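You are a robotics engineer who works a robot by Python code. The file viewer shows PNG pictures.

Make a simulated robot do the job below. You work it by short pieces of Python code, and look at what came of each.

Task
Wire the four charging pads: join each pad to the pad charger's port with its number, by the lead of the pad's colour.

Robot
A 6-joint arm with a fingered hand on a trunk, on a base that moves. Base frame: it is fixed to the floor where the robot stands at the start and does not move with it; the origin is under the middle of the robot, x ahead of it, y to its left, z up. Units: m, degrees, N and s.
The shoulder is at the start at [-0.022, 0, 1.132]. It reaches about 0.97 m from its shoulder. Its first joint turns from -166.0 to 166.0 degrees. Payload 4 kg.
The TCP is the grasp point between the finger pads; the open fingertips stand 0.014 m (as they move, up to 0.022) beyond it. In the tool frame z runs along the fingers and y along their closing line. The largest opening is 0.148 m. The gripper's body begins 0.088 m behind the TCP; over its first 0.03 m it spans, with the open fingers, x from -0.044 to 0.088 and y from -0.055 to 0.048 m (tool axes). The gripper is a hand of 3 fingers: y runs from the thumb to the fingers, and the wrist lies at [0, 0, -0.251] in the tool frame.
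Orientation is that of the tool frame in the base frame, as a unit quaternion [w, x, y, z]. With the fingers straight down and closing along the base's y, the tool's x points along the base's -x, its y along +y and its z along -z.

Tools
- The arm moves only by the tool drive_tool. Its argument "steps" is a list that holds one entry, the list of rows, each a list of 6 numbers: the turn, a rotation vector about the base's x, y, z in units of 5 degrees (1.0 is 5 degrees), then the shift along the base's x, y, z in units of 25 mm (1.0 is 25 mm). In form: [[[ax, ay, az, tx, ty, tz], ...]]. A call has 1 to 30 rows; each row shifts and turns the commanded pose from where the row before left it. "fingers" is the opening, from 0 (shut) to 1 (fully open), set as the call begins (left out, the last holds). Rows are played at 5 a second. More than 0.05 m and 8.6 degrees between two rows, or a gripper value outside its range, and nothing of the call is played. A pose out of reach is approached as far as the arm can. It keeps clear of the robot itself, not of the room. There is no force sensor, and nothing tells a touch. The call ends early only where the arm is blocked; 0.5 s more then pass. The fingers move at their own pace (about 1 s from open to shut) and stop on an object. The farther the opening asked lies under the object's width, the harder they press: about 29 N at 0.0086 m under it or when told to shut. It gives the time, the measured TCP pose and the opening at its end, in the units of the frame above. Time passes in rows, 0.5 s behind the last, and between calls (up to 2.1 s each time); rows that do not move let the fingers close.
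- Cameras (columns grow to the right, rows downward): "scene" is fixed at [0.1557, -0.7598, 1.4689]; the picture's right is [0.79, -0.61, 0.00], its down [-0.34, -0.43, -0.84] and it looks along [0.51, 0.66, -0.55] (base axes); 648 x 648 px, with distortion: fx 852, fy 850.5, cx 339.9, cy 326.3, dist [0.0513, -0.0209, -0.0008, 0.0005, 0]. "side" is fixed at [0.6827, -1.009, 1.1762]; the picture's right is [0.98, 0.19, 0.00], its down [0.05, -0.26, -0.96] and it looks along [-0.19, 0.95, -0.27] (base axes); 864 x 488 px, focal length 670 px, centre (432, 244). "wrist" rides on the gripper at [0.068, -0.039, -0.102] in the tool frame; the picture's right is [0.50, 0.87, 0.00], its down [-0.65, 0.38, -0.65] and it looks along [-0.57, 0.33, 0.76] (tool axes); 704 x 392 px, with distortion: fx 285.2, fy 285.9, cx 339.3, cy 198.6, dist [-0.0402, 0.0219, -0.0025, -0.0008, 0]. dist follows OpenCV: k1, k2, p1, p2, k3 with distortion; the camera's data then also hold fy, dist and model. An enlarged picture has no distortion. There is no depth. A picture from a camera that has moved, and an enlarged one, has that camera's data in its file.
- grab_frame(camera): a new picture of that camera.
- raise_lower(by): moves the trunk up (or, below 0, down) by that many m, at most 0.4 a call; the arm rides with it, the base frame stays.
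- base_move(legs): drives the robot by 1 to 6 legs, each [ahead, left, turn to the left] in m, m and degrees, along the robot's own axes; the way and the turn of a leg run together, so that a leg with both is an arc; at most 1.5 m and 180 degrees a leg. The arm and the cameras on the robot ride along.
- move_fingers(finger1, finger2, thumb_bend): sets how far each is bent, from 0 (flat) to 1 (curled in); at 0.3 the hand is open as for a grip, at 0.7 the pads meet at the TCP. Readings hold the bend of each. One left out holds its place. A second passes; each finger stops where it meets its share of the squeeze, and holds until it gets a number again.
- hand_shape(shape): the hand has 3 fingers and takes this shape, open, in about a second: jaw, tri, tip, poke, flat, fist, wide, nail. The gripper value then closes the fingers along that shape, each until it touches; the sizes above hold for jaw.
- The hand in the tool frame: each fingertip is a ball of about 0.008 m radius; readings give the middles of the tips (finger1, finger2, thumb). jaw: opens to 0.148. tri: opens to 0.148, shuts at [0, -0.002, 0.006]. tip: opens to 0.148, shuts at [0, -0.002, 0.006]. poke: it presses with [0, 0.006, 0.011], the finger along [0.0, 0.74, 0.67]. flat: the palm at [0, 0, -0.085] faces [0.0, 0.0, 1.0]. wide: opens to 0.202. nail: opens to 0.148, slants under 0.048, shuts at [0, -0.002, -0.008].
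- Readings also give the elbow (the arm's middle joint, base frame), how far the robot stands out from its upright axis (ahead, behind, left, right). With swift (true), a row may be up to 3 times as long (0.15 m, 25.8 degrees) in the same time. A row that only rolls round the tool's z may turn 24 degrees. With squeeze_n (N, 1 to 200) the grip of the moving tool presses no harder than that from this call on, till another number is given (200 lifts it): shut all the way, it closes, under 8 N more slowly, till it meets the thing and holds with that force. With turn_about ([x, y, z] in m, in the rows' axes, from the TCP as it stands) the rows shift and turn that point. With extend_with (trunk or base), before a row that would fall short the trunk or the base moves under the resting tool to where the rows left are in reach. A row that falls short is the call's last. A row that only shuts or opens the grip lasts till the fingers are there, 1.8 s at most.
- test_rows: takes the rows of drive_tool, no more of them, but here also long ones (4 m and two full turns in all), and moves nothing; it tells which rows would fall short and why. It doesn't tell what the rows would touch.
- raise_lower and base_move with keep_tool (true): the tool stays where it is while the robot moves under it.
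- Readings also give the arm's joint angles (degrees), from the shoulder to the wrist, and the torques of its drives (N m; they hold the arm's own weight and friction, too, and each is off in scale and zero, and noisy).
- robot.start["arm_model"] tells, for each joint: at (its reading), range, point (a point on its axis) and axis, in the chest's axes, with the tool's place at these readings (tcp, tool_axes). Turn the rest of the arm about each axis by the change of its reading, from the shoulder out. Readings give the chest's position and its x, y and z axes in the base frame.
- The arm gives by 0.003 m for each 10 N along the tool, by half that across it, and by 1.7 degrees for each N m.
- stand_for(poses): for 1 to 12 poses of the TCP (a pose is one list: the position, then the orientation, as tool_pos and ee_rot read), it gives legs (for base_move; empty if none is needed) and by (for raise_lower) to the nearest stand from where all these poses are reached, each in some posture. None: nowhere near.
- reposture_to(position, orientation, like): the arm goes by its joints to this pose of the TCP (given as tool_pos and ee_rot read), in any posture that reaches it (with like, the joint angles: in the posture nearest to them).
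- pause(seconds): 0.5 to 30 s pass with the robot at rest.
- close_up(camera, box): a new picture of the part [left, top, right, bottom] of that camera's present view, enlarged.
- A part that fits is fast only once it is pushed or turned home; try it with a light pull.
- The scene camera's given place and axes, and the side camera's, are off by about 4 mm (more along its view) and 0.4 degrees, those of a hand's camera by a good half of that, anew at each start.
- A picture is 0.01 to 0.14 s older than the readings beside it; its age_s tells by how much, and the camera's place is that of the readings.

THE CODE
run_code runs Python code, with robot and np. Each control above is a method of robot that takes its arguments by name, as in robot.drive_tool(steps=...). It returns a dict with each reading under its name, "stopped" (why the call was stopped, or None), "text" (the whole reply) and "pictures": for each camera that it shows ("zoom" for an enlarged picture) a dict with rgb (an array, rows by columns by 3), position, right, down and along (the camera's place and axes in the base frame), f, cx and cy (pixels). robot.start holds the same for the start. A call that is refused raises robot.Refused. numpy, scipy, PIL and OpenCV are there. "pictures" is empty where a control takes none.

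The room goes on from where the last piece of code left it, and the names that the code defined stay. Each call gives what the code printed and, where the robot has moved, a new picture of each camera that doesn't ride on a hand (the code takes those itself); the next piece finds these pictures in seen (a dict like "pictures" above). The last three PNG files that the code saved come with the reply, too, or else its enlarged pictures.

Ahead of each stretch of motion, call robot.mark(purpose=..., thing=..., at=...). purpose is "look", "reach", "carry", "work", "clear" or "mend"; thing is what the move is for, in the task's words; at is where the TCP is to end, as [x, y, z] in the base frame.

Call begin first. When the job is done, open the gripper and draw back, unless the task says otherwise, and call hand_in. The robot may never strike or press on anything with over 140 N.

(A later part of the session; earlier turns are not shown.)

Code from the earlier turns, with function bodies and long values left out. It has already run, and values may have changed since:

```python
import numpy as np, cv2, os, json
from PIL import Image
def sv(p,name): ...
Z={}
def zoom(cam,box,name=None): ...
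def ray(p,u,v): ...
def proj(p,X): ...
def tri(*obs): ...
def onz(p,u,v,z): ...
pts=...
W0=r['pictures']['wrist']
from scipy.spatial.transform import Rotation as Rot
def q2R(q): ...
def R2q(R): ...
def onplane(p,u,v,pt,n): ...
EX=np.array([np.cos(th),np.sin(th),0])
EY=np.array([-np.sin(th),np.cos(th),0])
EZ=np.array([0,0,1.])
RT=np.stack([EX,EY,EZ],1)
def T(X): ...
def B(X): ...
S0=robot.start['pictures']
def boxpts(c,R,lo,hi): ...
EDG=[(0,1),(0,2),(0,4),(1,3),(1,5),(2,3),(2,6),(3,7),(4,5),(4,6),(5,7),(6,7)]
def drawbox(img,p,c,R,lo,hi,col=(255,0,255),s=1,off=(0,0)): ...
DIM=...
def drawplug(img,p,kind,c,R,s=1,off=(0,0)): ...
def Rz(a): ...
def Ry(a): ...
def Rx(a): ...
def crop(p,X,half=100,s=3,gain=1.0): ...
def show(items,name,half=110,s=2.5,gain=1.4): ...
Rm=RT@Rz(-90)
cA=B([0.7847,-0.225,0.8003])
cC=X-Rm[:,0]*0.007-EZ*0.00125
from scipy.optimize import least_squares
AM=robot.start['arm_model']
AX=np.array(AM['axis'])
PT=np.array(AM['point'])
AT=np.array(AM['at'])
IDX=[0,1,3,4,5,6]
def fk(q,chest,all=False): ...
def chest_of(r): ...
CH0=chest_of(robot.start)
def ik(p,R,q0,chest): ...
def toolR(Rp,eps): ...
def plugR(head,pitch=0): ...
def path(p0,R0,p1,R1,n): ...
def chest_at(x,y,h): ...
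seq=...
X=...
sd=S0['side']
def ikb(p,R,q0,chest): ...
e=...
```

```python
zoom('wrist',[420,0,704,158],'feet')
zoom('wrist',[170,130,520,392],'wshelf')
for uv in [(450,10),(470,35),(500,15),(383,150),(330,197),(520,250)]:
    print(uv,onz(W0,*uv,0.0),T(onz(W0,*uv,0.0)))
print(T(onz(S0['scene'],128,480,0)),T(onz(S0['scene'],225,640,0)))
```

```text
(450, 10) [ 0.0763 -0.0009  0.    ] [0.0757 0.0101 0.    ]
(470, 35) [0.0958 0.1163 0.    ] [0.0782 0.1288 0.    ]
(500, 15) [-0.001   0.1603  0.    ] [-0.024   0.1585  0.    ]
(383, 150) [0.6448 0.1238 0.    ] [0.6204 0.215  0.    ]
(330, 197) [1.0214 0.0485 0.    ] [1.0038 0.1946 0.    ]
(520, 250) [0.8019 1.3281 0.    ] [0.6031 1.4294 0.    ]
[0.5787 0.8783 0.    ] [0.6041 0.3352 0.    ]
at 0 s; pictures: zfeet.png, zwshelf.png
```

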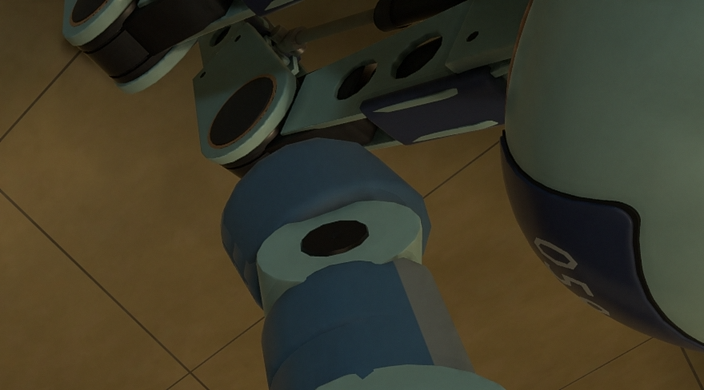

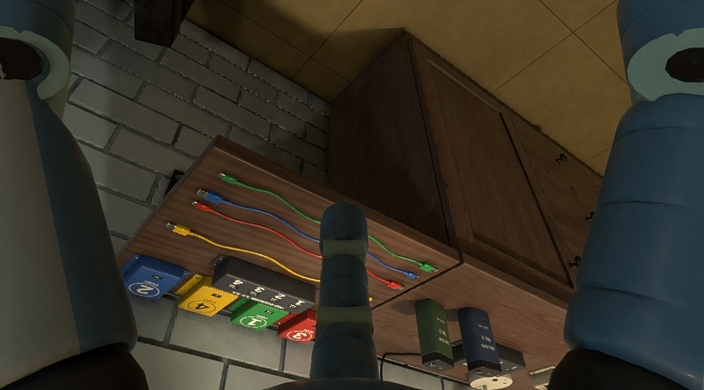

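```python
for nm,uv in [('adapter',(315,25)),('adapter2',(305,0)),('cord end',(303,85)),('cord',(277,15)),('case foot1',(257,20)),('case foot2',(248,112)),('chair',(190,50))]:
    print(nm,T(onz(W0,*uv,0.0)))
zoom('wrist',[130,0,420,170],'floor')
print('charger corners',[T(onz(Z['a'],*uv,0.829)) for uv in [(33,215),(110,187),(326,357),(240,392)]])
zoom('side',[560,262,704,343],'s3')
X,e=tri((Z['b2'],320,175),(Z['s2'],703,177)); print('yelC tip top',T(X),e)
cC=B([0.7865,0.160,0.7990])
show([(Z['b2'],'C',cC,plugR(90)),(Z['s3'],'C',cC,plugR(90))],'o1.png',half=80,s=3.5)
```

```text
adapter [ 0.4014 -0.3272  0.    ]
adapter2 [ 0.3621 -0.396   0.    ]
cord end [ 0.6024 -0.2441  0.    ]
cord [ 0.4581 -0.4482  0.    ]
case foot1 [ 0.5144 -0.4957  0.    ]
case foot2 [ 0.8419 -0.3657  0.    ]
chair [ 0.7551 -0.6474  0.    ]
charger corners [array([0.8079, 0.0557, 0.829 ]), array([0.8591, 0.0579, 0.829 ]), array([ 0.8636, -0.1177,  0.829 ]), array([ 0.8107, -0.1187,  0.829 ])]
yelC tip top [0.7858 0.1777 0.7976] [0.0010022946939999076, 0.0010022946939996873]
at 0 s; pictures: zfloor.png, zs3.png, o1.png
```

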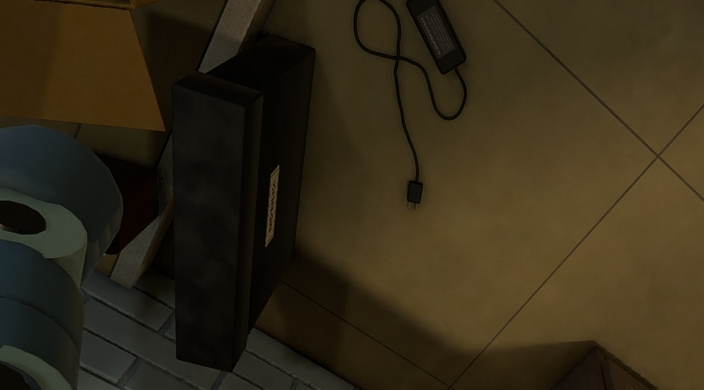

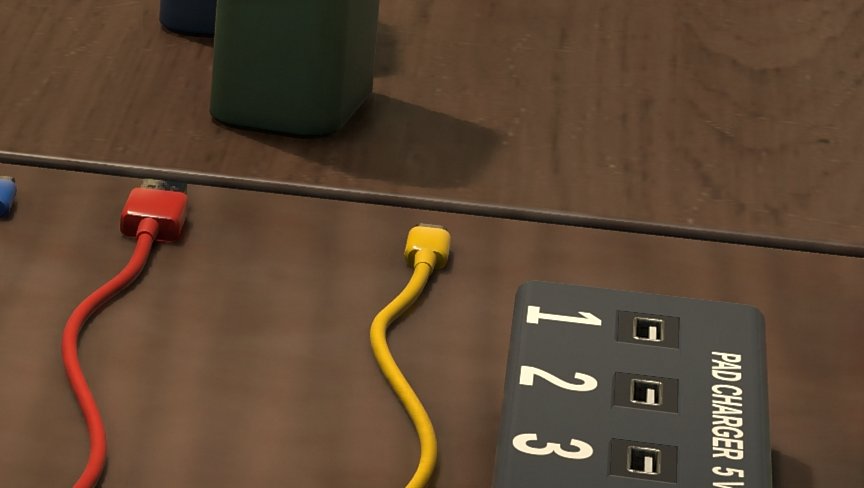

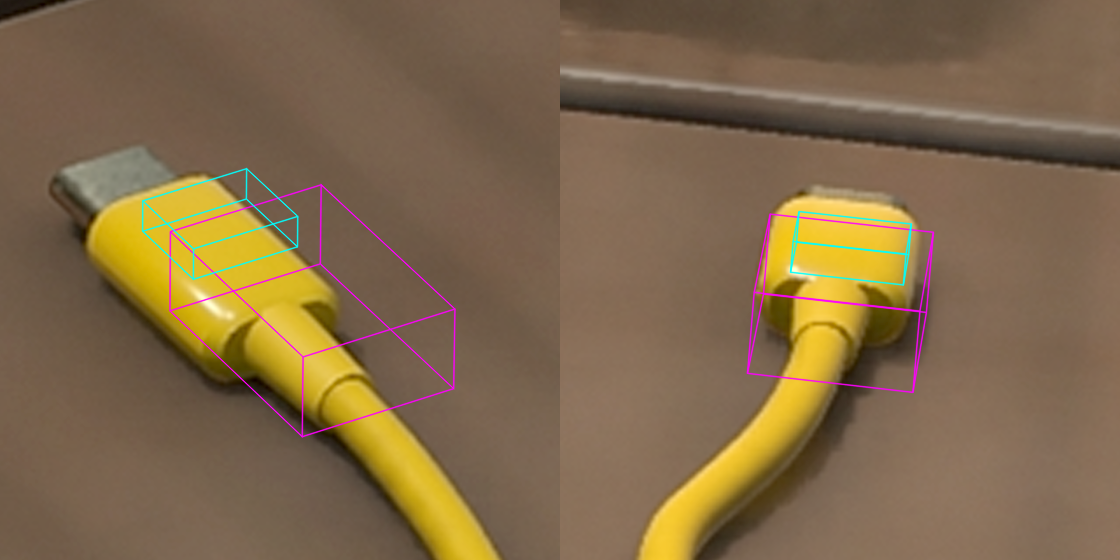

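```python
def pinch2tcp(X,R,r=0.015): return X-R@np.array([0,r/2,0.007])
seq=[('pickYC',[0.786,0.163,0.803],90,0,33,[0,60,0,80,70,70,30]),('Cy',[0.911,-0.081,0.85],180,90,33,[0,60,0,80,0,30,0]),
('pickYA',[0.785,-0.215,0.805],-90,0,25,[0,60,0,80,106,-70,147]),('A4',[0.844,-0.09,0.88],0,90,25,[0,60,0,50,0,90,165]),
('pickRA',[0.71,0.16,0.805],90,0,25,[0,60,0,80,70,70,30]),('A3',[0.844,-0.049,0.88],0,90,25,[0,60,0,50,0,90,165]),
('pickRC',[0.71,-0.215,0.805],-90,0,33,[0,60,0,80,-70,70,-30]),('Cr',[0.911,0.139,0.85],-180,90,33,[0,60,0,80,0,30,0]),
('pickBA',[0.68,-0.215,0.805],-90,0,25,[0,60,0,80,106,-70,147]),('A2',[0.844,-0.008,0.88],0,90,25,[0,60,0,50,0,90,165]),
('pickBC',[0.68,0.16,0.805],90,0,33,[0,60,0,80,70,70,30]),('Cb',[0.911,-0.19,0.85],180,90,33,[0,60,0,80,0,30,0]),
('pickGC',[0.63,-0.215,0.805],-90,0,33,[0,60,0,80,-70,70,-30]),('Cg',[0.911,0.028,0.85],-180,90,33,[0,60,0,80,0,30,0]),
('pickGA',[0.65,0.16,0.805],90,0,25,[0,60,0,80,70,70,30]),('A1',[0.844,0.033,0.88],0,90,25,[0,60,0,50,0,90,165]),]
for tx,ty,bh in [(0.30,0.12,-8.25),(0.34,0.2,-8.25),(0.34,0.2,-30)]:
    b=B([tx,ty,0]);ch=chest_at(b[0],b[1],bh);print(tx,ty,bh)
    for nm,X,h,pi,e,q0 in seq:
        R1=toolR(plugR(h,pi),e);q,err=ikb(pinch2tcp(B(X),R1),R1,q0,ch)
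        print('  ',nm,np.round(q[IDX]),round(err,4),'elbow',T(fk(q,ch,True)[2][2]))
```

```text
0.3 0.12 -8.25
   pickYC [18. 59. 89. 62. 69. 24.] 0.0 elbow [0.62   0.0159 1.2483]
   Cy [  22.   44.   98.   91.   14. -108.] 0.0 elbow [0.5733 0.0106 1.3377]
   pickYA [ 11.  62.  91.  89. -62. 158.] 0.0 elbow [0.6341 0.0527 1.2318]
   A4 [ 17.  70.  31.  -5.  96. 163.] 0.0 elbow [0.6348 0.0124 1.18  ]
   pickRA [ 23.  60. 101.  64.  73.  11.] 0.0 elbow [ 0.6102 -0.0117  1.2487]
   A3 [ 14.  66.  40.  -4.  92. 167.] 0.0 elbow [0.6361 0.0339 1.2068]
   pickRC [ 15.  54. 108. -97.  53. -13.] 0.0 elbow [0.6116 0.0349 1.283 ]
   Cr [ -2.  41. 106.  11.  -7.  -9.] 0.0 elbow [0.5797 0.1306 1.3565]
   pickBA [ 14.  57. 112.  78. -62. 176.] 0.0 elbow [0.6214 0.0403 1.2626]
   A2 [ 11.  63.  45.  -3.  89. 170.] 0.0 elbow [0.6369 0.0551 1.223 ]
   pickBC [ 22.  53. 110.  64.  63.   9.] 0.0 elbow [ 0.5986 -0.0019  1.2861]
   Cb [ 32.  50.  85.  67.  22. -91.] 0.0 elbow [ 0.5656 -0.0462  1.3084]
   pickGC [  18.   51.  122. -109.   55.    1.] 0.0 elbow [0.6009 0.0209 1.2974]
   Cg [ 11.  41. 105. -50.  -9.  42.] 0.0 elbow [0.5783 0.0693 1.3528]
   pickGA [ 26.  58. 111.  64.  70.   3.] 0.0 elbow [ 0.5994 -0.0256  1.2619]
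   A1 [  7.  62.  48.  -2.  88. 173.] 0.0 elbow [0.6373 0.076  1.2332]
0.34 0.2 -8.25
   pickYC [27. 59. 90. 55. 72. 21.] 0.0 elbow [0.6391 0.0447 1.2507]
   Cy [  32.   45.   97.   85.   20. -110.] 0.0 elbow [0.5933 0.0459 1.3369]
   pickYA [ 21.  61.  94.  79. -58. 161.] 0.0 elbow [0.6574 0.0781 1.2381]
   A4 [ 24.  67.  38.  -7.  91. 157.] 0.0 elbow [0.6561 0.0518 1.2029]
   pickRA [ 33.  60. 100.  54.  76.  10.] 0.0 elbow [0.6229 0.0125 1.2471]
   A3 [ 21.  62.  48.  -6.  87. 160.] 0.0 elbow [0.6577 0.0736 1.2315]
   pickRC [  26.   54.  110. -110.   50.  -10.] 0.0 elbow [0.6302 0.0566 1.2848]
   Cr [  8.  38. 114. -23. -13.  17.] 0.0 elbow [0.6067 0.1653 1.3708]
   pickBA [ 26.  57. 114.  65. -61. 179.] 0.0 elbow [0.6391 0.0554 1.2638]
   A2 [ 18.  59.  54.  -5.  84. 163.] 0.0 elbow [0.6588 0.0948 1.2509]
   pickBC [ 33.  54. 110.  54.  66.   7.] 0.0 elbow [0.6111 0.0206 1.2847]
   Cb [ 41.  53.  81.  63.  28. -93.] 0.0 elbow [ 0.583  -0.0094  1.2974]
   pickGC [  31.   52.  122. -123.   54.    3.] 0.0 elbow [0.6124 0.0341 1.297 ]
   Cg [  21.   40.  108.  117.   15. -134.] 0.0 elbow [0.6015 0.1037 1.3598]
   pickGA [ 37.  59. 110.  52.  72.   2.] 0.0 elbow [ 0.6062 -0.0051  1.2595]
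   A1 [ 15.  57.  59.  -4.  82. 167.] 0.0 elbow [0.6595 0.1159 1.2649]
0.34 0.2 -30
   pickYC [ 7. 59. 90. 52. 71. 22.] 0.0 elbow [0.6339 0.039  1.2498]
   Cy [  11.   44.   97.   81.   19. -108.] 0.0 elbow [0.5879 0.0409 1.3357]
   pickYA [  1.  61.  94.  77. -59. 161.] 0.0 elbow [0.653  0.0706 1.2377]
   A4 [  3.  67.  37. -10.  92. 157.] 0.0 elbow [0.6551 0.0526 1.1986]
   pickRA [13. 60. 99. 52. 75. 11.] 0.0 elbow [0.6155 0.0066 1.2465]
   A3 [  0.  62.  47.  -9.  87. 160.] 0.0 elbow [0.6565 0.0729 1.2292]
   pickRC [   6.   53.  109. -111.   52.  -11.] 0.0 elbow [0.6238 0.0483 1.2846]
   Cr [-13.  38. 114. -17. -12.   9.] 0.0 elbow [0.6055 0.1558 1.3709]
   pickBA [  6.  57. 113.  63. -63. 177.] 0.0 elbow [0.632  0.0458 1.2638]
   A2 [ -3.  59.  54.  -8.  84. 164.] 0.0 elbow [0.6576 0.0932 1.2496]
   pickBC [ 13.  53. 109.  51.  65.   8.] 0.0 elbow [0.6032 0.014  1.2844]
   Cb [ 20.  52.  80.  59.  28. -91.] 0.0 elbow [ 0.5778 -0.0114  1.2948]
   pickGC [  12.   51.  122. -124.   56.    1.] 0.0 elbow [0.6035 0.0252 1.2973]
   Cg [   0.   40.  108.  117.   13. -136.] 0.0 elbow [0.5975 0.0959 1.3594]
   pickGA [ 17.  58. 109.  50.  71.   4.] 0.0 elbow [ 0.5972 -0.0111  1.2593]
   A1 [ -6.  57.  59.  -7.  82. 167.] 0.0 elbow [0.6585 0.1135 1.2643]
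at 0 s; pictures: none, as the robot has not moved
```

```python
for tx,ty,bh,dz in [(0.33,0.19,-8.25,-0.10),(0.33,0.19,-8.25,-0.16)]:
    b=B([tx,ty,0]);ch=chest_at(b[0],b[1],bh);ch=(ch[0]+[0,0,dz],ch[1]);print(tx,ty,bh,dz)
    for nm,X,h,pi,e,q0 in seq:
        R1=toolR(plugR(h,pi),e if nm[0]!='C' else 28);q,err=ikb(pinch2tcp(B(X),R1),R1,q0,ch)
        print('  ',nm,np.round(q[IDX]),round(err,4),'elbow',T(fk(q,ch,True)[2][2]))
poses=[]
for nm,X,h,pi,e,q0 in seq[:12]:
    R1=toolR(plugR(h,pi),e);poses.append(list(pinch2tcp(B(X),R1))+R2q(R1))
r=robot.stand_for(poses=[[float(x) for x in p] for p in poses]);print(r['text'])
```

```text
0.33 0.19 -8.25 -0.1
   pickYC [26. 47. 95. 54. 76. 27.] 0.0 elbow [0.6025 0.0578 1.2251]
   Cy [ 30.  35.  93.  41.  26. -63.] 0.0 elbow [0.5537 0.0669 1.2891]
   pickYA [ 20.  48. 100.  84. -57. 153.] 0.0 elbow [0.6188 0.0878 1.2175]
   A4 [ 24.  62.  31.  -7. 103. 156.] 0.0 elbow [0.6421 0.0497 1.1321]
   pickRA [ 32.  47. 106.  54.  80.  16.] 0.0 elbow [0.5862 0.0314 1.2294]
   A3 [ 21.  57.  42.  -6.  98. 159.] 0.0 elbow [0.639  0.073  1.1665]
   pickRC [  25.   40.  115. -101.   48.  -22.] 0.0 elbow [0.5808 0.0759 1.2647]
   Cr [  6.  26. 109.  20.  10. -25.] 0.0 elbow [0.544  0.1684 1.3245]
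   pickBA [ 24.  42. 120.  71. -58. 169.] 0.0 elbow [0.5908 0.0746 1.2516]
   A2 [ 17.  53.  49.  -5.  95. 163.] 0.0 elbow [0.6367 0.0947 1.1878]
   pickBC [ 33.  40. 115.  52.  71.  15.] 0.0 elbow [0.5655 0.0455 1.2652]
   Cb [ 39.  44.  77.  38.  37. -65.] 0.0 elbow [0.558  0.0097 1.2478]
   pickGC [  30.   36.  128. -114.   49.   -9.] 0.0 elbow [0.5566 0.064  1.2849]
   Cg [ 19.  29. 104.  40.  17. -54.] 0.0 elbow [0.5481 0.1194 1.3132]
   pickGA [ 36.  44. 116.  51.  77.   9.] 0.0 elbow [0.5668 0.0204 1.246 ]
   A1 [ 14.  50.  54.  -4.  93. 167.] 0.0 elbow [0.6347 0.1153 1.2025]
0.33 0.19 -8.25 -0.16
   pickYC [27. 40. 97. 52. 80. 32.] 0.0 elbow [0.5794 0.0695 1.2031]
   Cy [ 31.  30.  92.  34.  32. -55.] 0.0 elbow [0.5322 0.0793 1.2533]
   pickYA [ 20.  40. 102.  88. -57. 146.] 0.0 elbow [0.5933 0.0973 1.199 ]
   A4 [ 24.  64.  18.  -8. 115. 154.] 0.0 elbow [0.6437 0.0467 1.0616]
   pickRA [ 33.  39. 109.  53.  84.  20.] 0.0 elbow [0.5609 0.048  1.2118]
   A3 [ 21.  55.  36.  -6. 106. 158.] 0.0 elbow [0.6345 0.0739 1.1178]
   pickRC [ 26.  31. 116. -95.  47. -31.] 0.0 elbow [0.5482 0.0917 1.2445]
   Cr [  6.  20. 107.  12.  18. -16.] 0.0 elbow [0.5115 0.172  1.2883]
   pickBA [ 25.  33. 122.  75. -56. 162.] 0.0 elbow [0.5563 0.0908 1.2369]
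   A2 [ 17.  50.  44.  -5. 102. 162.] 0.0 elbow [0.6296 0.0963 1.1429]
   pickBC [ 33.  32. 116.  50.  76.  20.] 0.0 elbow [0.535  0.0655 1.2452]
   Cb [ 40.  39.  75.  33.  42. -60.] 0.0 elbow [0.5437 0.021  1.2117]
   pickGC [  31.   26.  130. -108.   46.  -19.] 0.0 elbow [0.5171 0.0877 1.2678]
   Cg [ 19.  23. 102.  29.  24. -43.] 0.0 elbow [0.5199 0.1292 1.2772]
   pickGA [ 37.  35. 119.  50.  81.  14.] 0.0 elbow [0.5383 0.0421 1.2303]
   A1 [ 14.  47.  50.  -4. 100. 166.] 0.0 elbow [0.6259 0.1172 1.1593]
legs: None
by: None
at 0 s; pictures: scene, side
```

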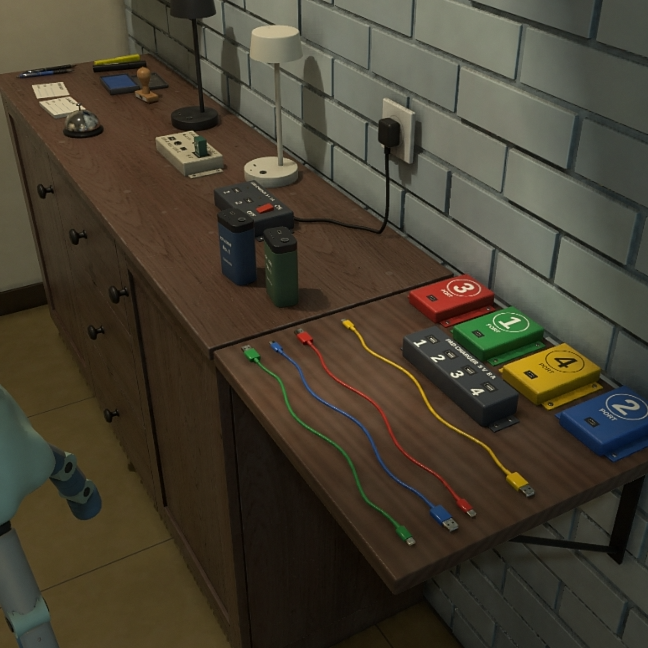

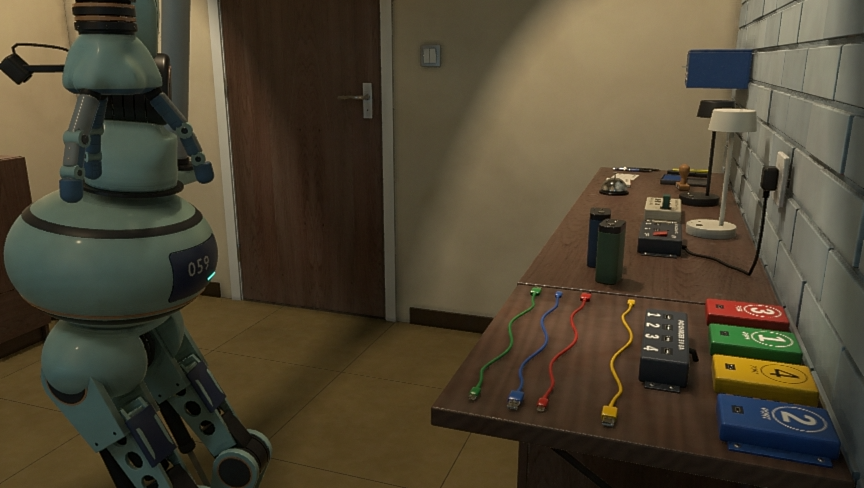

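```python
print('knee',tri((Z['feet'],243,110),(Z['body'],360,462)))
def zoomat(cam,X,p=None,name=None,k=6):
    p=p or S0[cam]
    h,w=p['rgb'].shape[:2]
    u,v=proj(p,X)[0]; bw,bh=w/k,h/k
    l=float(np.clip(u-bw/2,0,w-bw));t=float(np.clip(v-bh/2,0,h-bh))
    return zoom(cam,[l,t,l+bw,t+bh],name)
PORT0={k:tri(*pts[k])[0] for k in ['A1','A2','A3','A4','Cred','Cgreen','Cyel','Cblue']}
REF={}
for k,X in PORT0.items():
    for cam in ('scene','side'): REF[k,cam]=zoomat(cam,X)
def sheet(ims,name,cols=4):
    h=max(i.shape[0] for i in ims);w=max(i.shape[1] for i in ims)
    rows=(len(ims)+cols-1)//cols;S=np.zeros((rows*h,cols*w,3),np.uint8)
    for n,i in enumerate(ims): S[n//cols*h:n//cols*h+i.shape[0],n%cols*w:n%cols*w+i.shape[1]]=i
    Image.fromarray(S).save(name)
for cam in ('scene','side'):
    sheet([crop(REF[k,cam],X,60,2.5,1.6)[0] for k,X in PORT0.items()],f'ports_{cam}.png')
```

```text
knee (array([0.0699, 0.0597, 0.3835]), [0.0012846350195510124, 0.0012846350195510187])
at 0 s; pictures: ports_scene.png, ports_side.png
```

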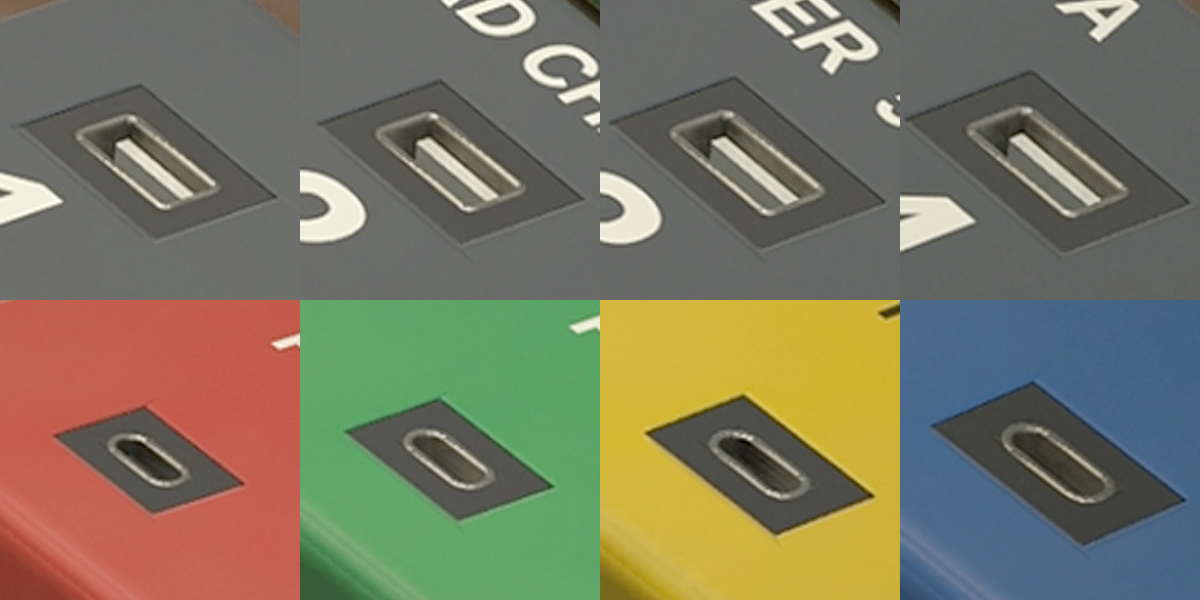

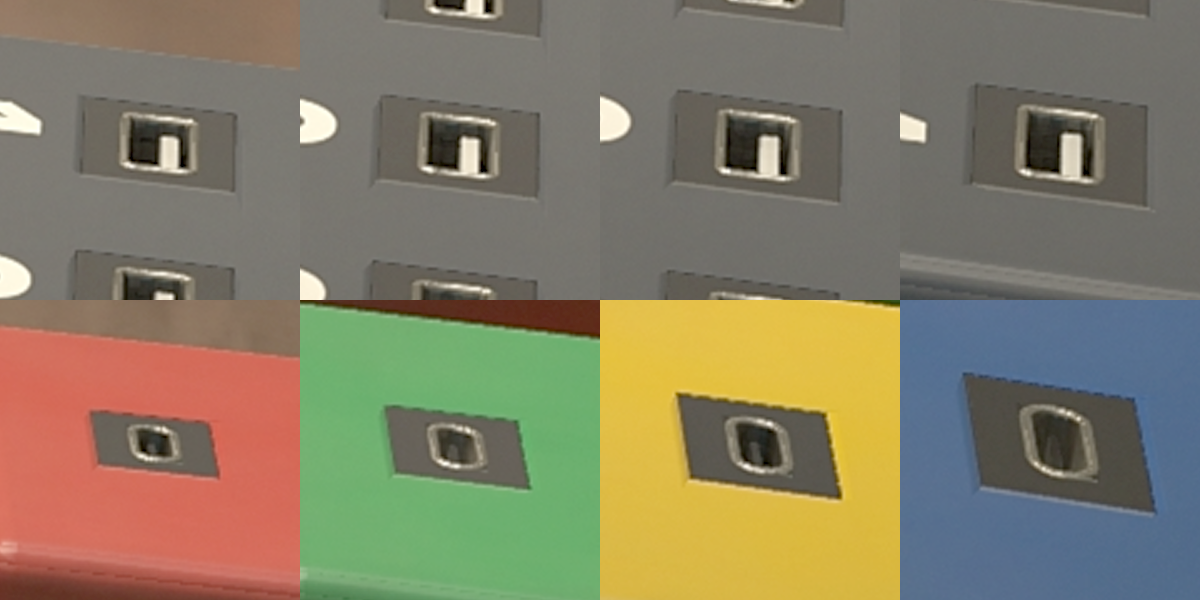

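```python
robot.mark(purpose='reach',thing='yellow lead, small plug',at=[float(x) for x in B([0.786,0.16,0.805])])
def brief(r):
    print({k:r.get(k) for k in ['t','stopped','tool_pos','ee_rot','width','bend','fingertips','joint angles']}, 'T',T(r['tool_pos']))
LAST=robot.raise_lower(by=-0.10); print(LAST['text'])
CH0=chest_of(LAST)
for tx,ty,bh in [(0.32,0.19,0)]:
    b=B([tx,ty,0]);ch=chest_at(b[0],b[1],bh);print(tx,ty,bh,b)
    for nm,X,h,pi,e,q0 in seq:
        R1=toolR(plugR(h,pi),e if nm[0]!='C' else 28);q,err=ikb(pinch2tcp(B(X),R1),R1,q0,ch)
        print('  ',nm,np.round(q[IDX]),round(err,4),'elbow',T(fk(q,ch,True)[2][2]))
```

```text
t: 1.8
tool_pos: [0.2099, -0.3626, 0.9523]
ee_rot: [-0.002, 0.0, 1.0, 0.001]
width: 0.148
shape: jaw
bend: [0.3, 0.3, 0.3]
fingertips: [[0.0716, 0.0415, 0.0056], [-0.0711, 0.0404, 0.0058], [-0.0001, -0.0821, 0.0062]]
joint angles: [59.7, 10.5, 0.0, 110.6, 11.1, 54.1, -155.9]
joint torques: [1.56, -12.75, -0.5, -5.63, 0.12, -0.19, -0.07]
elbow: [0.079, -0.0918, 1.3779]
trunk travel left (down, up): [-0.181, 0.136]
robot x, y, heading: [0.0033, -0.0012, -0.2]
stands out: [0.292, 0.312, 0.363, 0.454]
chest position: [-0.0674, 0.0001, 1.0371]
chest axes: [[0.9827, 0.0, -0.1853], [0.0, 1.0, 0.0001], [0.1853, -0.0001, 0.9827]]
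0.32 0.19 0 [0.344  0.1421 0.    ]
   pickYC [33. 46. 91. 56. 79. 29.] 0.0 elbow [0.5906 0.0672 1.2129]
   Cy [ 37.  35.  89.  42.  29. -61.] 0.0 elbow [0.5461 0.0733 1.276 ]
   pickYA [ 26.  47.  95.  89. -56. 149.] 0.0 elbow [0.6042 0.0975 1.2062]
   A4 [ 31.  69.  12.  -5. 112. 155.] 0.0089 elbow [0.6292 0.0443 1.0729]
   pickRA [ 38.  45. 103.  57.  83.  17.] 0.0 elbow [0.5762 0.0445 1.2205]
   A3 [ 28.  63.  23.  -4. 108. 159.] 0.0 elbow [0.632  0.0673 1.1068]
   pickRC [ 31.  38. 110. -95.  46. -26.] 0.0 elbow [0.5687 0.0883 1.256 ]
   Cr [ 14.  25. 104.  21.  13. -24.] 0.0 elbow [0.5326 0.1735 1.3125]
   pickBA [ 30.  40. 116.  76. -55. 166.] 0.0 elbow [0.5775 0.089  1.2448]
   A2 [ 25.  57.  36.  -3. 102. 163.] 0.0 elbow [0.6287 0.0923 1.1464]
   pickBC [ 38.  39. 111.  55.  74.  16.] 0.0 elbow [0.5563 0.0591 1.2572]
   Cb [ 46.  44.  72.  39.  39. -63.] 0.0 elbow [0.5509 0.0141 1.2328]
   pickGC [  36.   34.  125. -109.   46.  -12.] 0.0 elbow [0.5462 0.08   1.2788]
   Cg [ 26.  29.  99.  39.  20. -51.] 0.0 elbow [0.5387 0.126  1.3009]
   pickGA [ 42.  42. 113.  55.  80.  10.] 0.0 elbow [0.559  0.036  1.2391]
   A1 [ 22.  53.  43.  -2.  99. 166.] 0.0 elbow [0.6265 0.1144 1.1671]
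at 2 s; pictures: scene, side
```

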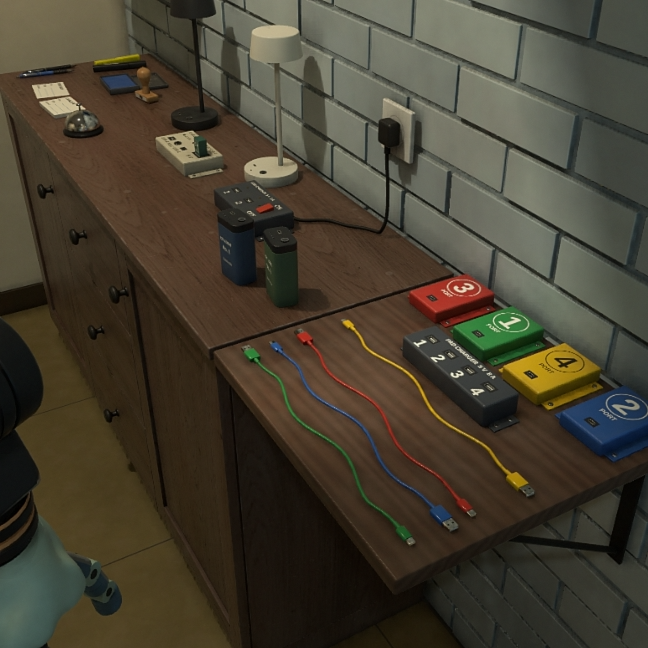

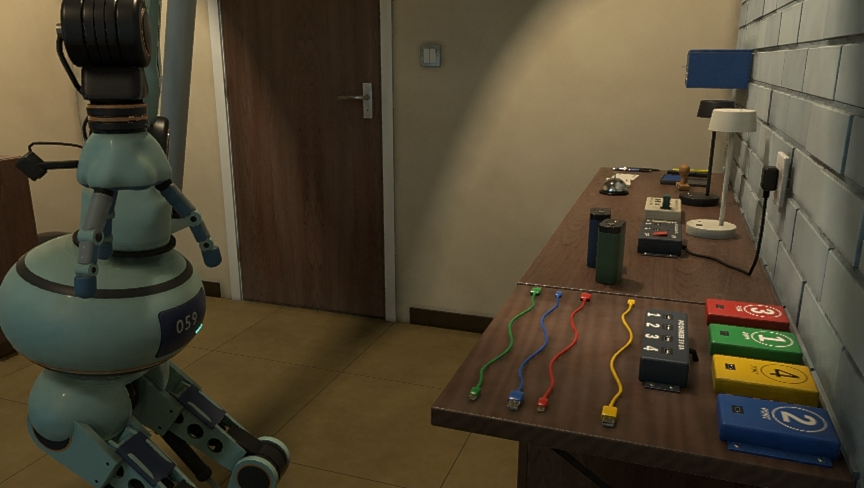

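```python
r=robot.grab_frame(camera='wrist'); W1=r['pictures']['wrist']
Image.fromarray((255*(cv2.resize(W1['rgb'],None,fx=1.6,fy=1.6)/255.)**0.6).astype(np.uint8)).save('w1.png')
zoom('side',[0,200,400,488],'body2')
print(onplane(sd,291,462,np.array([0,0.08,0]),np.array([0,1,0])))
print([onz(W1,u,0,0) for u in (250,350,450,550,650)])
```

```text
[0.1834 0.08   0.4062]
[array([ 0.368 , -0.5846,  0.    ]), array([ 0.2146, -0.3179,  0.    ]), array([ 0.0592, -0.051 ,  0.    ]), array([-0.0962,  0.2181,  0.    ]), array([-0.2422,  0.4853,  0.    ])]
at 2 s; pictures: w1.png, zbody2.png
```

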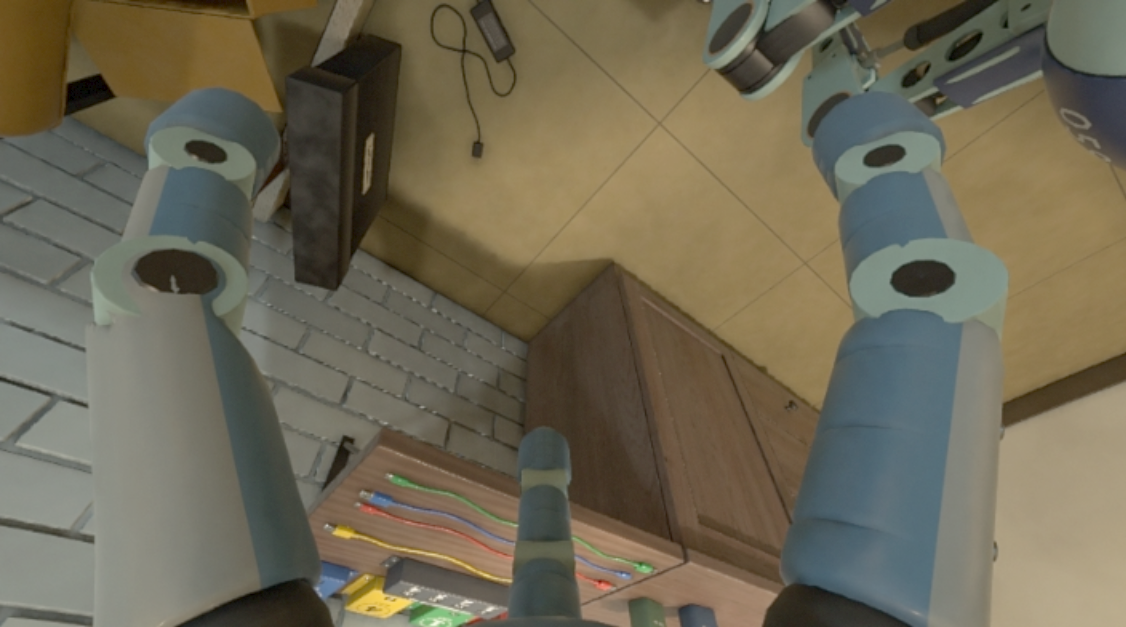

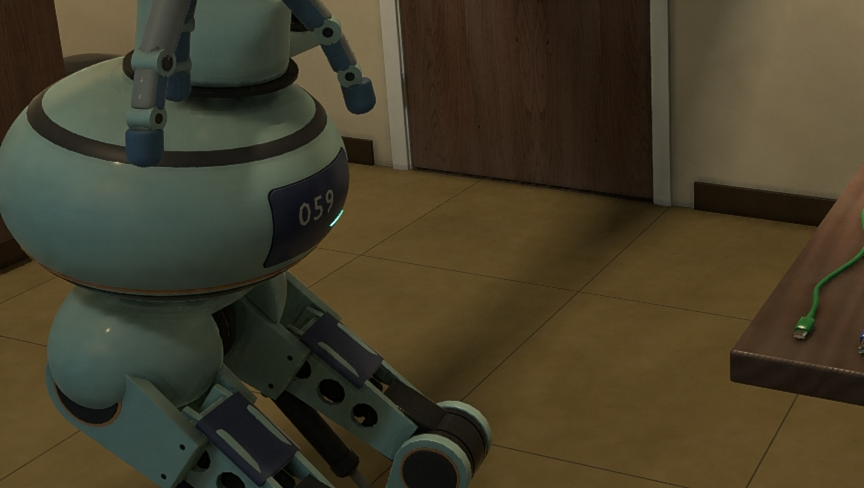

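```python
LAST=robot.base_move(legs=[[0.385,0.138,0.0]]); print(LAST['text'])
CH=chest_of(LAST)
for nm,X,h,pi,e,q0 in seq:
    R1=toolR(plugR(h,pi),e if nm[0]!='C' else 28);q,err=ikb(pinch2tcp(B(X),R1),R1,q0,CH)
    print('  ',nm,np.round(q[IDX]),round(err,4),'elbow',T(fk(q,CH,True)[2][2]))
r=robot.grab_frame(camera='wrist'); W2=r['pictures']['wrist']; sv(W2,'w.png')
```

```text
t: 10.3
tool_pos: [0.5621, -0.2378, 0.9521]
ee_rot: [-0.001, 0.0, 1.0, 0.001]
width: 0.148
shape: jaw
bend: [0.3, 0.3, 0.3]
fingertips: [[0.0716, 0.0415, 0.0056], [-0.0711, 0.0404, 0.0058], [-0.0001, -0.0821, 0.0062]]
joint angles: [59.8, 10.5, 0.0, 110.7, 11.4, 54.1, -156.2]
joint torques: [1.78, -12.97, -0.68, -5.92, 0.08, -0.1, -0.05]
elbow: [0.4325, 0.0313, 1.3766]
trunk travel left (down, up): [-0.182, 0.135]
robot x, y, heading: [0.3509, 0.1237, 0.0]
stands out: [0.293, 0.311, 0.363, 0.454]
chest position: [0.2854, 0.1257, 1.038]
chest axes: [[0.9826, -0.0017, -0.1859], [0.0017, 1.0, -0.0002], [0.1859, -0.0001, 0.9826]]
stopped in leg 1: the robot was blocked; the commanded pose is now the measured one
   pickYC [32. 45. 95. 57. 77. 28.] 0.0 elbow [0.5994 0.0597 1.2223]
   Cy [ 36.  33.  93.  44.  27. -63.] 0.0 elbow [0.5513 0.0668 1.2867]
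   pickYA [ 25.  46.  99.  89. -56. 151.] 0.0 elbow [0.6136 0.0902 1.2139]
   A4 [ 30.  62.  25.  -4. 106. 157.] 0.0 elbow [0.6372 0.04   1.1147]
   pickRA [ 37.  44. 106.  58.  81.  16.] 0.0 elbow [0.5863 0.0362 1.2279]
   A3 [ 27.  56.  38.  -3. 100. 160.] 0.0 elbow [0.6342 0.0652 1.1539]
   pickRC [ 30.  37. 114. -96.  47. -23.] 0.0 elbow [0.5779 0.0805 1.2624]
   Cr [ 12.  24. 106.  19.  12. -21.] 0.0 elbow [0.5377 0.1648 1.3188]
   pickBA [ 29.  39. 119.  76. -56. 169.] 0.0 elbow [0.588  0.0813 1.2496]
   A2 [ 24.  52.  45.  -3.  97. 164.] 0.0 elbow [0.6318 0.0876 1.1757]
   pickBC [ 37.  37. 115.  56.  73.  14.] 0.0 elbow [0.5658 0.0508 1.2637]
   Cb [ 45.  41.  78.  41.  37. -65.] 0.0 elbow [0.5569 0.0086 1.2478]
   pickGC [  34.   33.  128. -110.   47.   -9.] 0.0 elbow [0.5565 0.0717 1.2833]
   Cg [ 25.  27. 102.  41.  18. -52.] 0.0 elbow [0.5436 0.1184 1.3091]
   pickGA [ 41.  41. 117.  56.  78.   8.] 0.0 elbow [0.5697 0.027  1.2448]
   A1 [ 20.  49.  50.  -2.  95. 167.] 0.0 elbow [0.6298 0.1086 1.1901]
at 10 s; pictures: scene, side, w.png
```

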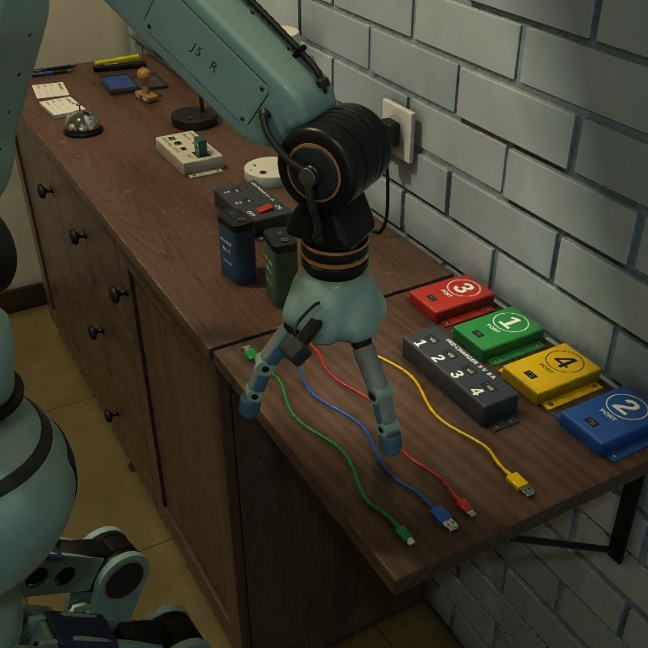

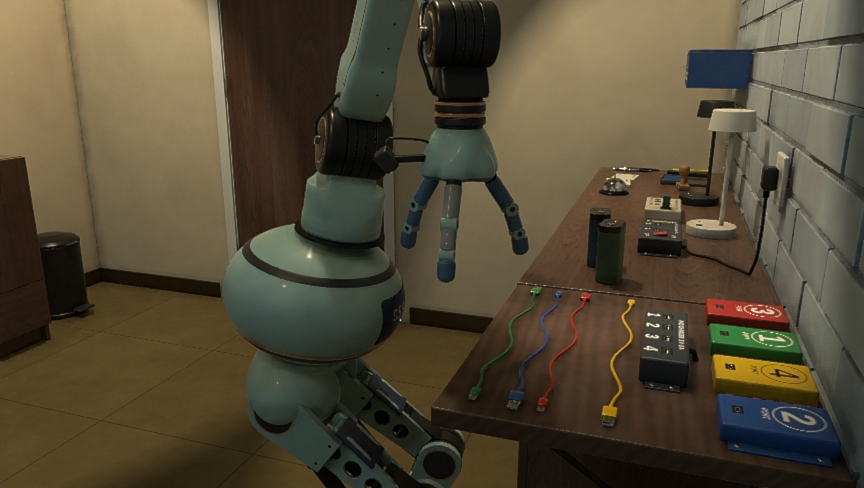

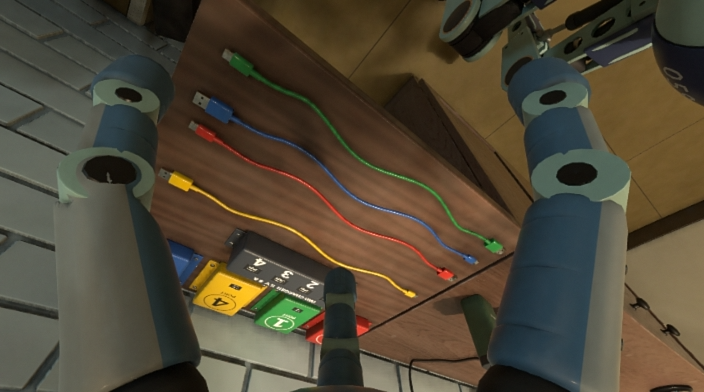

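```python
CAL={'scene':np.zeros(6),'side':np.zeros(6),'wrist':np.zeros(6)}
def cal(p,cam=None,d=None,extra=None):
    cam=cam or p['cam']
    d=CAL[cam] if d is None else d
    if extra is not None: d=d+extra
    raw=p.get('raw',p)
    Rc=np.stack([raw['right'],raw['down'],raw['along']],1)
    U,_,Vt=np.linalg.svd(Rc);Rc=U@Vt
    Rn=Rc@Rot.from_rotvec(d[:3]).as_matrix()
    q=dict(raw);q.update(position=np.array(raw['position'])+Rc@d[3:],right=Rn[:,0],down=Rn[:,1],along=Rn[:,2],cam=cam,raw=raw)
    return q
def grab(cam):
    p=robot.grab_frame(camera=cam)['pictures'][cam];return cal(p,cam)
def zat(cam,X,base=None,k=6):
    base=base or (cal(S0[cam],cam) if cam!='wrist' else grab('wrist'))
    h,w=base['rgb'].shape[:2]
    u,v=proj(base,X)[0]; bw,bh=w/k,h/k
    l=float(np.clip(u-bw/2,0,w-bw));t=float(np.clip(v-bh/2,0,h-bh))
    return cal(robot.close_up(camera=cam,box=[l,t,l+bw,t+bh])['pictures']['zoom'],cam)
def ortho(p,X,hx,hy,res=0.0001):
    # rows along -ex, columns along -ey (as the labels read)
    a=np.arange(-hx,hx+1e-9,res);b=np.arange(-hy,hy+1e-9,res)
    G=X-a[:,None,None]*EX-b[None,:,None]*EY
    uv=proj(p,G.reshape(-1,3)).reshape(len(a),len(b),2).astype(np.float32)
    return cv2.remap(p['rgb'],uv[...,0],uv[...,1],cv2.INTER_CUBIC)
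FE={}
for i in range(1,5): FE[f'd{i}']=PORT0[f'A{i}']-EX*0.018
for k in ['Cred','Cgreen','Cyel','Cblue']:
    FE['p'+k]=PORT0[k]+EX*0.030; FE['n'+k]=PORT0[k]+EX*0.062
FE['txt']=(PORT0['A2']+PORT0['A3'])/2+EX*0.016
FV={}
for k,X in FE.items():
    for cam in ('scene','side'): FV[k,cam,0]=zat(cam,X)
wb=grab('wrist')
for k,X in FE.items(): FV[k,'wrist',1]=zat('wrist',X,wb)
ims=[]
for cam,i in (('scene',0),('side',0),('wrist',1)):
    for k,X in FE.items(): ims.append(ortho(FV[k,cam,i],X,0.016,0.016,0.00025))
sheet(ims,'o1.png',13)
d=np.abs(seen['side']['rgb'].astype(int)-S0['side']['rgb'].astype(int)).sum(2)
Image.fromarray(np.clip(d*2,0,255).astype(np.uint8)).save('o2.png')
```

```text
at 10 s; pictures: o1.png, o2.png
```

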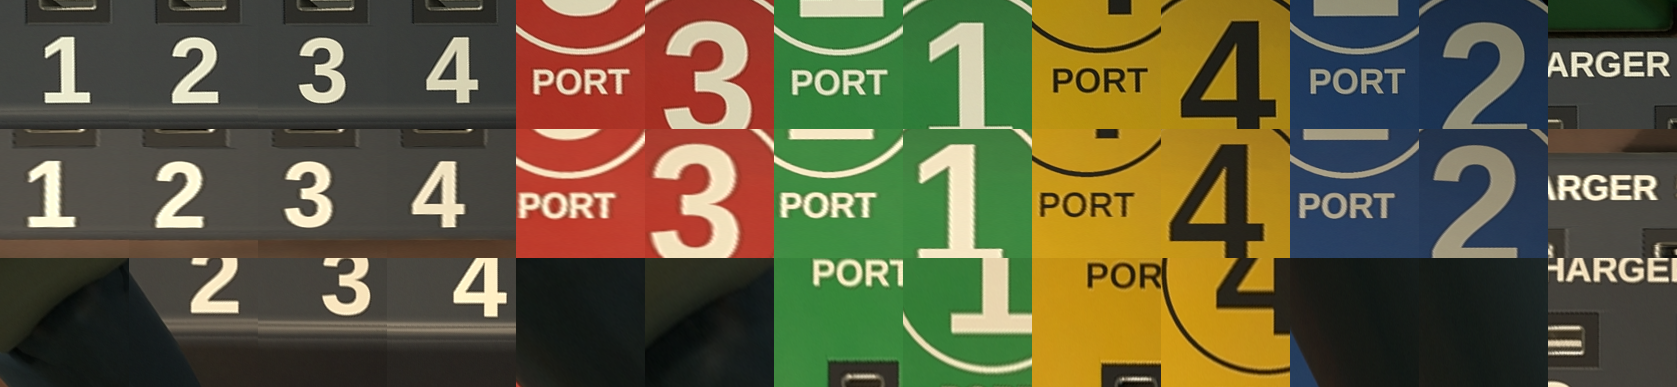

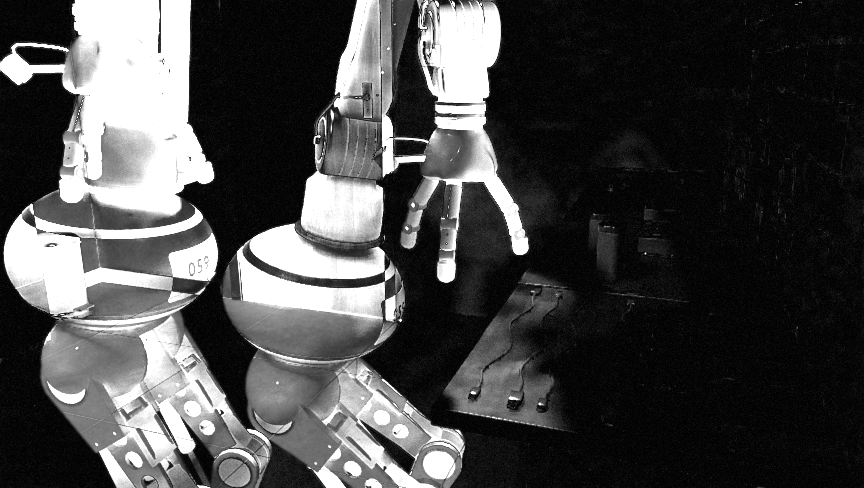

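```python
def pose(r=None):
    r=r or LAST; return np.array(r['tool_pos']),q2R(r['ee_rot'])
def rows_of(P,start):
    p,R=start;rows=[]
    for p1,R1 in P:
        rv=Rot.from_matrix(R1@R.T).as_rotvec(degrees=True)
        rows.append([float(x) for x in np.r_[rv/5,(p1-p)/0.025]]);p,R=p1,R1
    return rows
def resample(dense,vmax=0.04,amax=8.0,ease=True,nmin=1):
    # dense: list of poses incl. start; equal steps in the row metric, eased at both ends
    s=[0]
    for (p,R),(p1,R1) in zip(dense[:-1],dense[1:]):
        s.append(s[-1]+max(np.linalg.norm(p1-p)/vmax,np.degrees(Rot.from_matrix(R1@R.T).magnitude())/amax,1e-9))
    s=np.array(s);L=s[-1]
    if ease and L>3:
        n=int(np.ceil(L+1.2));w=np.ones(n);w[0]=w[-1]=0.4
    else: n=max(nmin,int(np.ceil(L)));w=np.ones(n)
    if n<nmin: n=nmin;w=np.ones(n)
    t=np.cumsum(w)/w.sum()*L;out=[]
    for x in t:
        i=min(np.searchsorted(s,x),len(s)-1);i=max(i,1);a=(x-s[i-1])/(s[i]-s[i-1])
        (p,R),(p1,R1)=dense[i-1],dense[i]
        out.append((p+(p1-p)*a,Rot.from_rotvec(Rot.from_matrix(R1@R.T).as_rotvec()*a).as_matrix()@R))
    return out
def jpath(qs,n=40):
    # smooth joint path through the given joint vectors
    from scipy.interpolate import CubicSpline
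    qs=np.array(qs,float);d=np.r_[0,np.cumsum(np.abs(np.diff(qs,axis=0)).max(1))];cs=CubicSpline(d,qs,bc_type='natural')
    return [cs(x) for x in np.linspace(0,d[-1],n)]
def fixends(dense,start,end):
    n=len(dense);(pa,Ra),(pb,Rb)=dense[0],dense[-1];out=[]
    ra=Rot.from_matrix(start[1]@Ra.T).as_rotvec();rb=Rot.from_matrix(end[1]@Rb.T).as_rotvec()
    for k,(p,R) in enumerate(dense):
        a=k/(n-1);out.append((p+(start[0]-pa)*(1-a)+(end[0]-pb)*a,Rot.from_rotvec(ra*(1-a)+rb*a).as_matrix()@R))
    return out
def joints_along(P,q=None):
    q=np.array(LAST['joint angles'] if q is None else q,float);out=[];ch=chest_of(LAST)
    for p,R in P:
        q,e=ik(p,R,q,ch);out.append(np.r_[q[IDX],e*1000])
    return np.array(out)
def report(P):
    J=joints_along(P)
    for (p,R),j in zip(P,J): print(np.round(T(p),3),'z',np.round(T(R[:,2]),2),'wrist',np.round(T(p-0.251*R[:,2]),3),np.round(j).astype(int))
def go(P,start=None,**kw):
    global LAST,CMD
    rows=rows_of(P,start or CMD)
    for i in range(0,len(rows),30):
        LAST=robot.drive_tool(steps=[rows[i:i+30]],**(kw if i==0 else {}))
        if LAST['stopped']: 
            print('STOPPED',LAST['stopped'],LAST['text']);CMD=pose();return LAST
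    CMD=P[-1]
    p,R=pose();print('t',LAST['t'],'T',T(p),'err mm',np.round(T(p-CMD[0])*1000,1),'deg',np.round(T(Rot.from_matrix(R@CMD[1].T).as_rotvec(degrees=True)),2),'w',LAST['width'],LAST['bend'],LAST['fingertips'],LAST['joint angles'])
    return LAST
CMD=pose()
Rh=toolR(plugR(90),35);ph=pinch2tcp(B([0.782,0.155,0.850]),Rh,0.0195)
qh,_=ikb(ph,Rh,[0,30,45,0,95,57,77][1:2]*0+[30,45,0,95,57,77,28],CH)
q0=np.array(LAST['joint angles'])
dense=fixends([fk(q,CH) for q in jpath([q0,qh])],CMD,(ph,Rh))
P=resample(dense);report(P)
print(robot.test_rows(steps=[rows_of(P,CMD)])['text'])
```

```text
[ 0.594 -0.151  0.949] z [-0.    0.02 -1.  ] wrist [ 0.595 -0.155  1.2  ] [  59   11  111   12   54 -153    0]
[ 0.605 -0.14   0.943] z [ 0.    0.06 -1.  ] wrist [ 0.603 -0.154  1.194] [  58   12  110   14   55 -146    0]
[ 0.614 -0.129  0.937] z [ 0.01  0.09 -1.  ] wrist [ 0.612 -0.153  1.187] [  57   13  109   16   56 -138    0]
[ 0.624 -0.118  0.931] z [ 0.01  0.13 -0.99] wrist [ 0.621 -0.152  1.18 ] [  56   14  109   17   57 -130    0]
[ 0.634 -0.107  0.925] z [ 0.02  0.17 -0.99] wrist [ 0.629 -0.15   1.173] [  55   15  108   19   58 -123    0]
[ 0.643 -0.095  0.92 ] z [ 0.02  0.21 -0.98] wrist [ 0.638 -0.148  1.165] [  54   17  108   21   59 -115    0]
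[ 0.652 -0.084  0.915] z [ 0.02  0.25 -0.97] wrist [ 0.647 -0.146  1.158] [  53   18  107   23   60 -108    0]
[ 0.662 -0.072  0.91 ] z [ 0.02  0.29 -0.96] wrist [ 0.655 -0.143  1.15 ] [  52   19  106   24   61 -100    0]
[ 0.67  -0.059  0.905] z [ 0.03  0.32 -0.95] wrist [ 0.664 -0.14   1.143] [ 50  20 106  26  62 -92   0]
[ 0.679 -0.047  0.901] z [ 0.03  0.36 -0.93] wrist [ 0.672 -0.137  1.135] [ 49  21 105  28  63 -85   0]
[ 0.687 -0.034  0.897] z [ 0.03  0.4  -0.92] wrist [ 0.68  -0.134  1.127] [ 48  22 105  30  64 -77   0]
[ 0.696 -0.021  0.893] z [ 0.03  0.43 -0.9 ] wrist [ 0.689 -0.13   1.119] [ 47  23 104  32  65 -70   0]
[ 0.704 -0.008  0.889] z [ 0.03  0.47 -0.88] wrist [ 0.697 -0.126  1.111] [ 46  24 104  33  66 -62   0]
[0.711 0.005 0.886] z [ 0.03  0.5  -0.87] wrist [ 0.705 -0.121  1.103] [ 45  25 103  35  67 -54   0]
[0.719 0.018 0.883] z [ 0.03  0.53 -0.84] wrist [ 0.712 -0.116  1.095] [ 44  26 102  37  68 -47   0]
[0.726 0.031 0.88 ] z [ 0.02  0.57 -0.82] wrist [ 0.72  -0.111  1.087] [ 43  28 102  39  69 -39   0]
[0.733 0.044 0.877] z [ 0.02  0.6  -0.8 ] wrist [ 0.727 -0.106  1.078] [ 42  29 101  40  70 -32   0]
[0.74  0.057 0.875] z [ 0.02  0.63 -0.78] wrist [ 0.735 -0.1    1.07 ] [ 41  30 101  42  71 -24   0]
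[0.746 0.071 0.872] z [ 0.02  0.66 -0.75] wrist [ 0.742 -0.095  1.061] [ 40  31 100  44  72 -17   0]
[0.753 0.084 0.87 ] z [ 0.02  0.69 -0.73] wrist [ 0.749 -0.088  1.053] [ 38  32 100  46  73  -9   0]
[0.759 0.097 0.868] z [ 0.01  0.71 -0.7 ] wrist [ 0.755 -0.082  1.044] [37 33 99 47 74 -2  0]
[0.764 0.11  0.867] z [ 0.01  0.74 -0.67] wrist [ 0.762 -0.075  1.036] [36 34 98 49 75  6  0]
[0.77  0.123 0.865] z [ 0.01  0.76 -0.64] wrist [ 0.768 -0.068  1.027] [35 35 98 51 76 14  0]
[0.775 0.137 0.864] z [ 0.    0.79 -0.62] wrist [ 0.774 -0.061  1.018] [34 36 97 53 77 21  0]
[0.78  0.15  0.862] z [ 0.    0.81 -0.59] wrist [ 0.78  -0.054  1.009] [33 37 97 54 78 28  0]
[0.782 0.155 0.862] z [ 0.    0.82 -0.57] wrist [ 0.782 -0.051  1.006] [33 38 97 55 78 31  0]
every row is in reach
fingertips at the last pose, as now bent (base frame): [[0.862, 0.012, 0.825], [0.722, 0.032, 0.826], [0.802, 0.092, 0.926]]
at 10 s; pictures: scene, side
```

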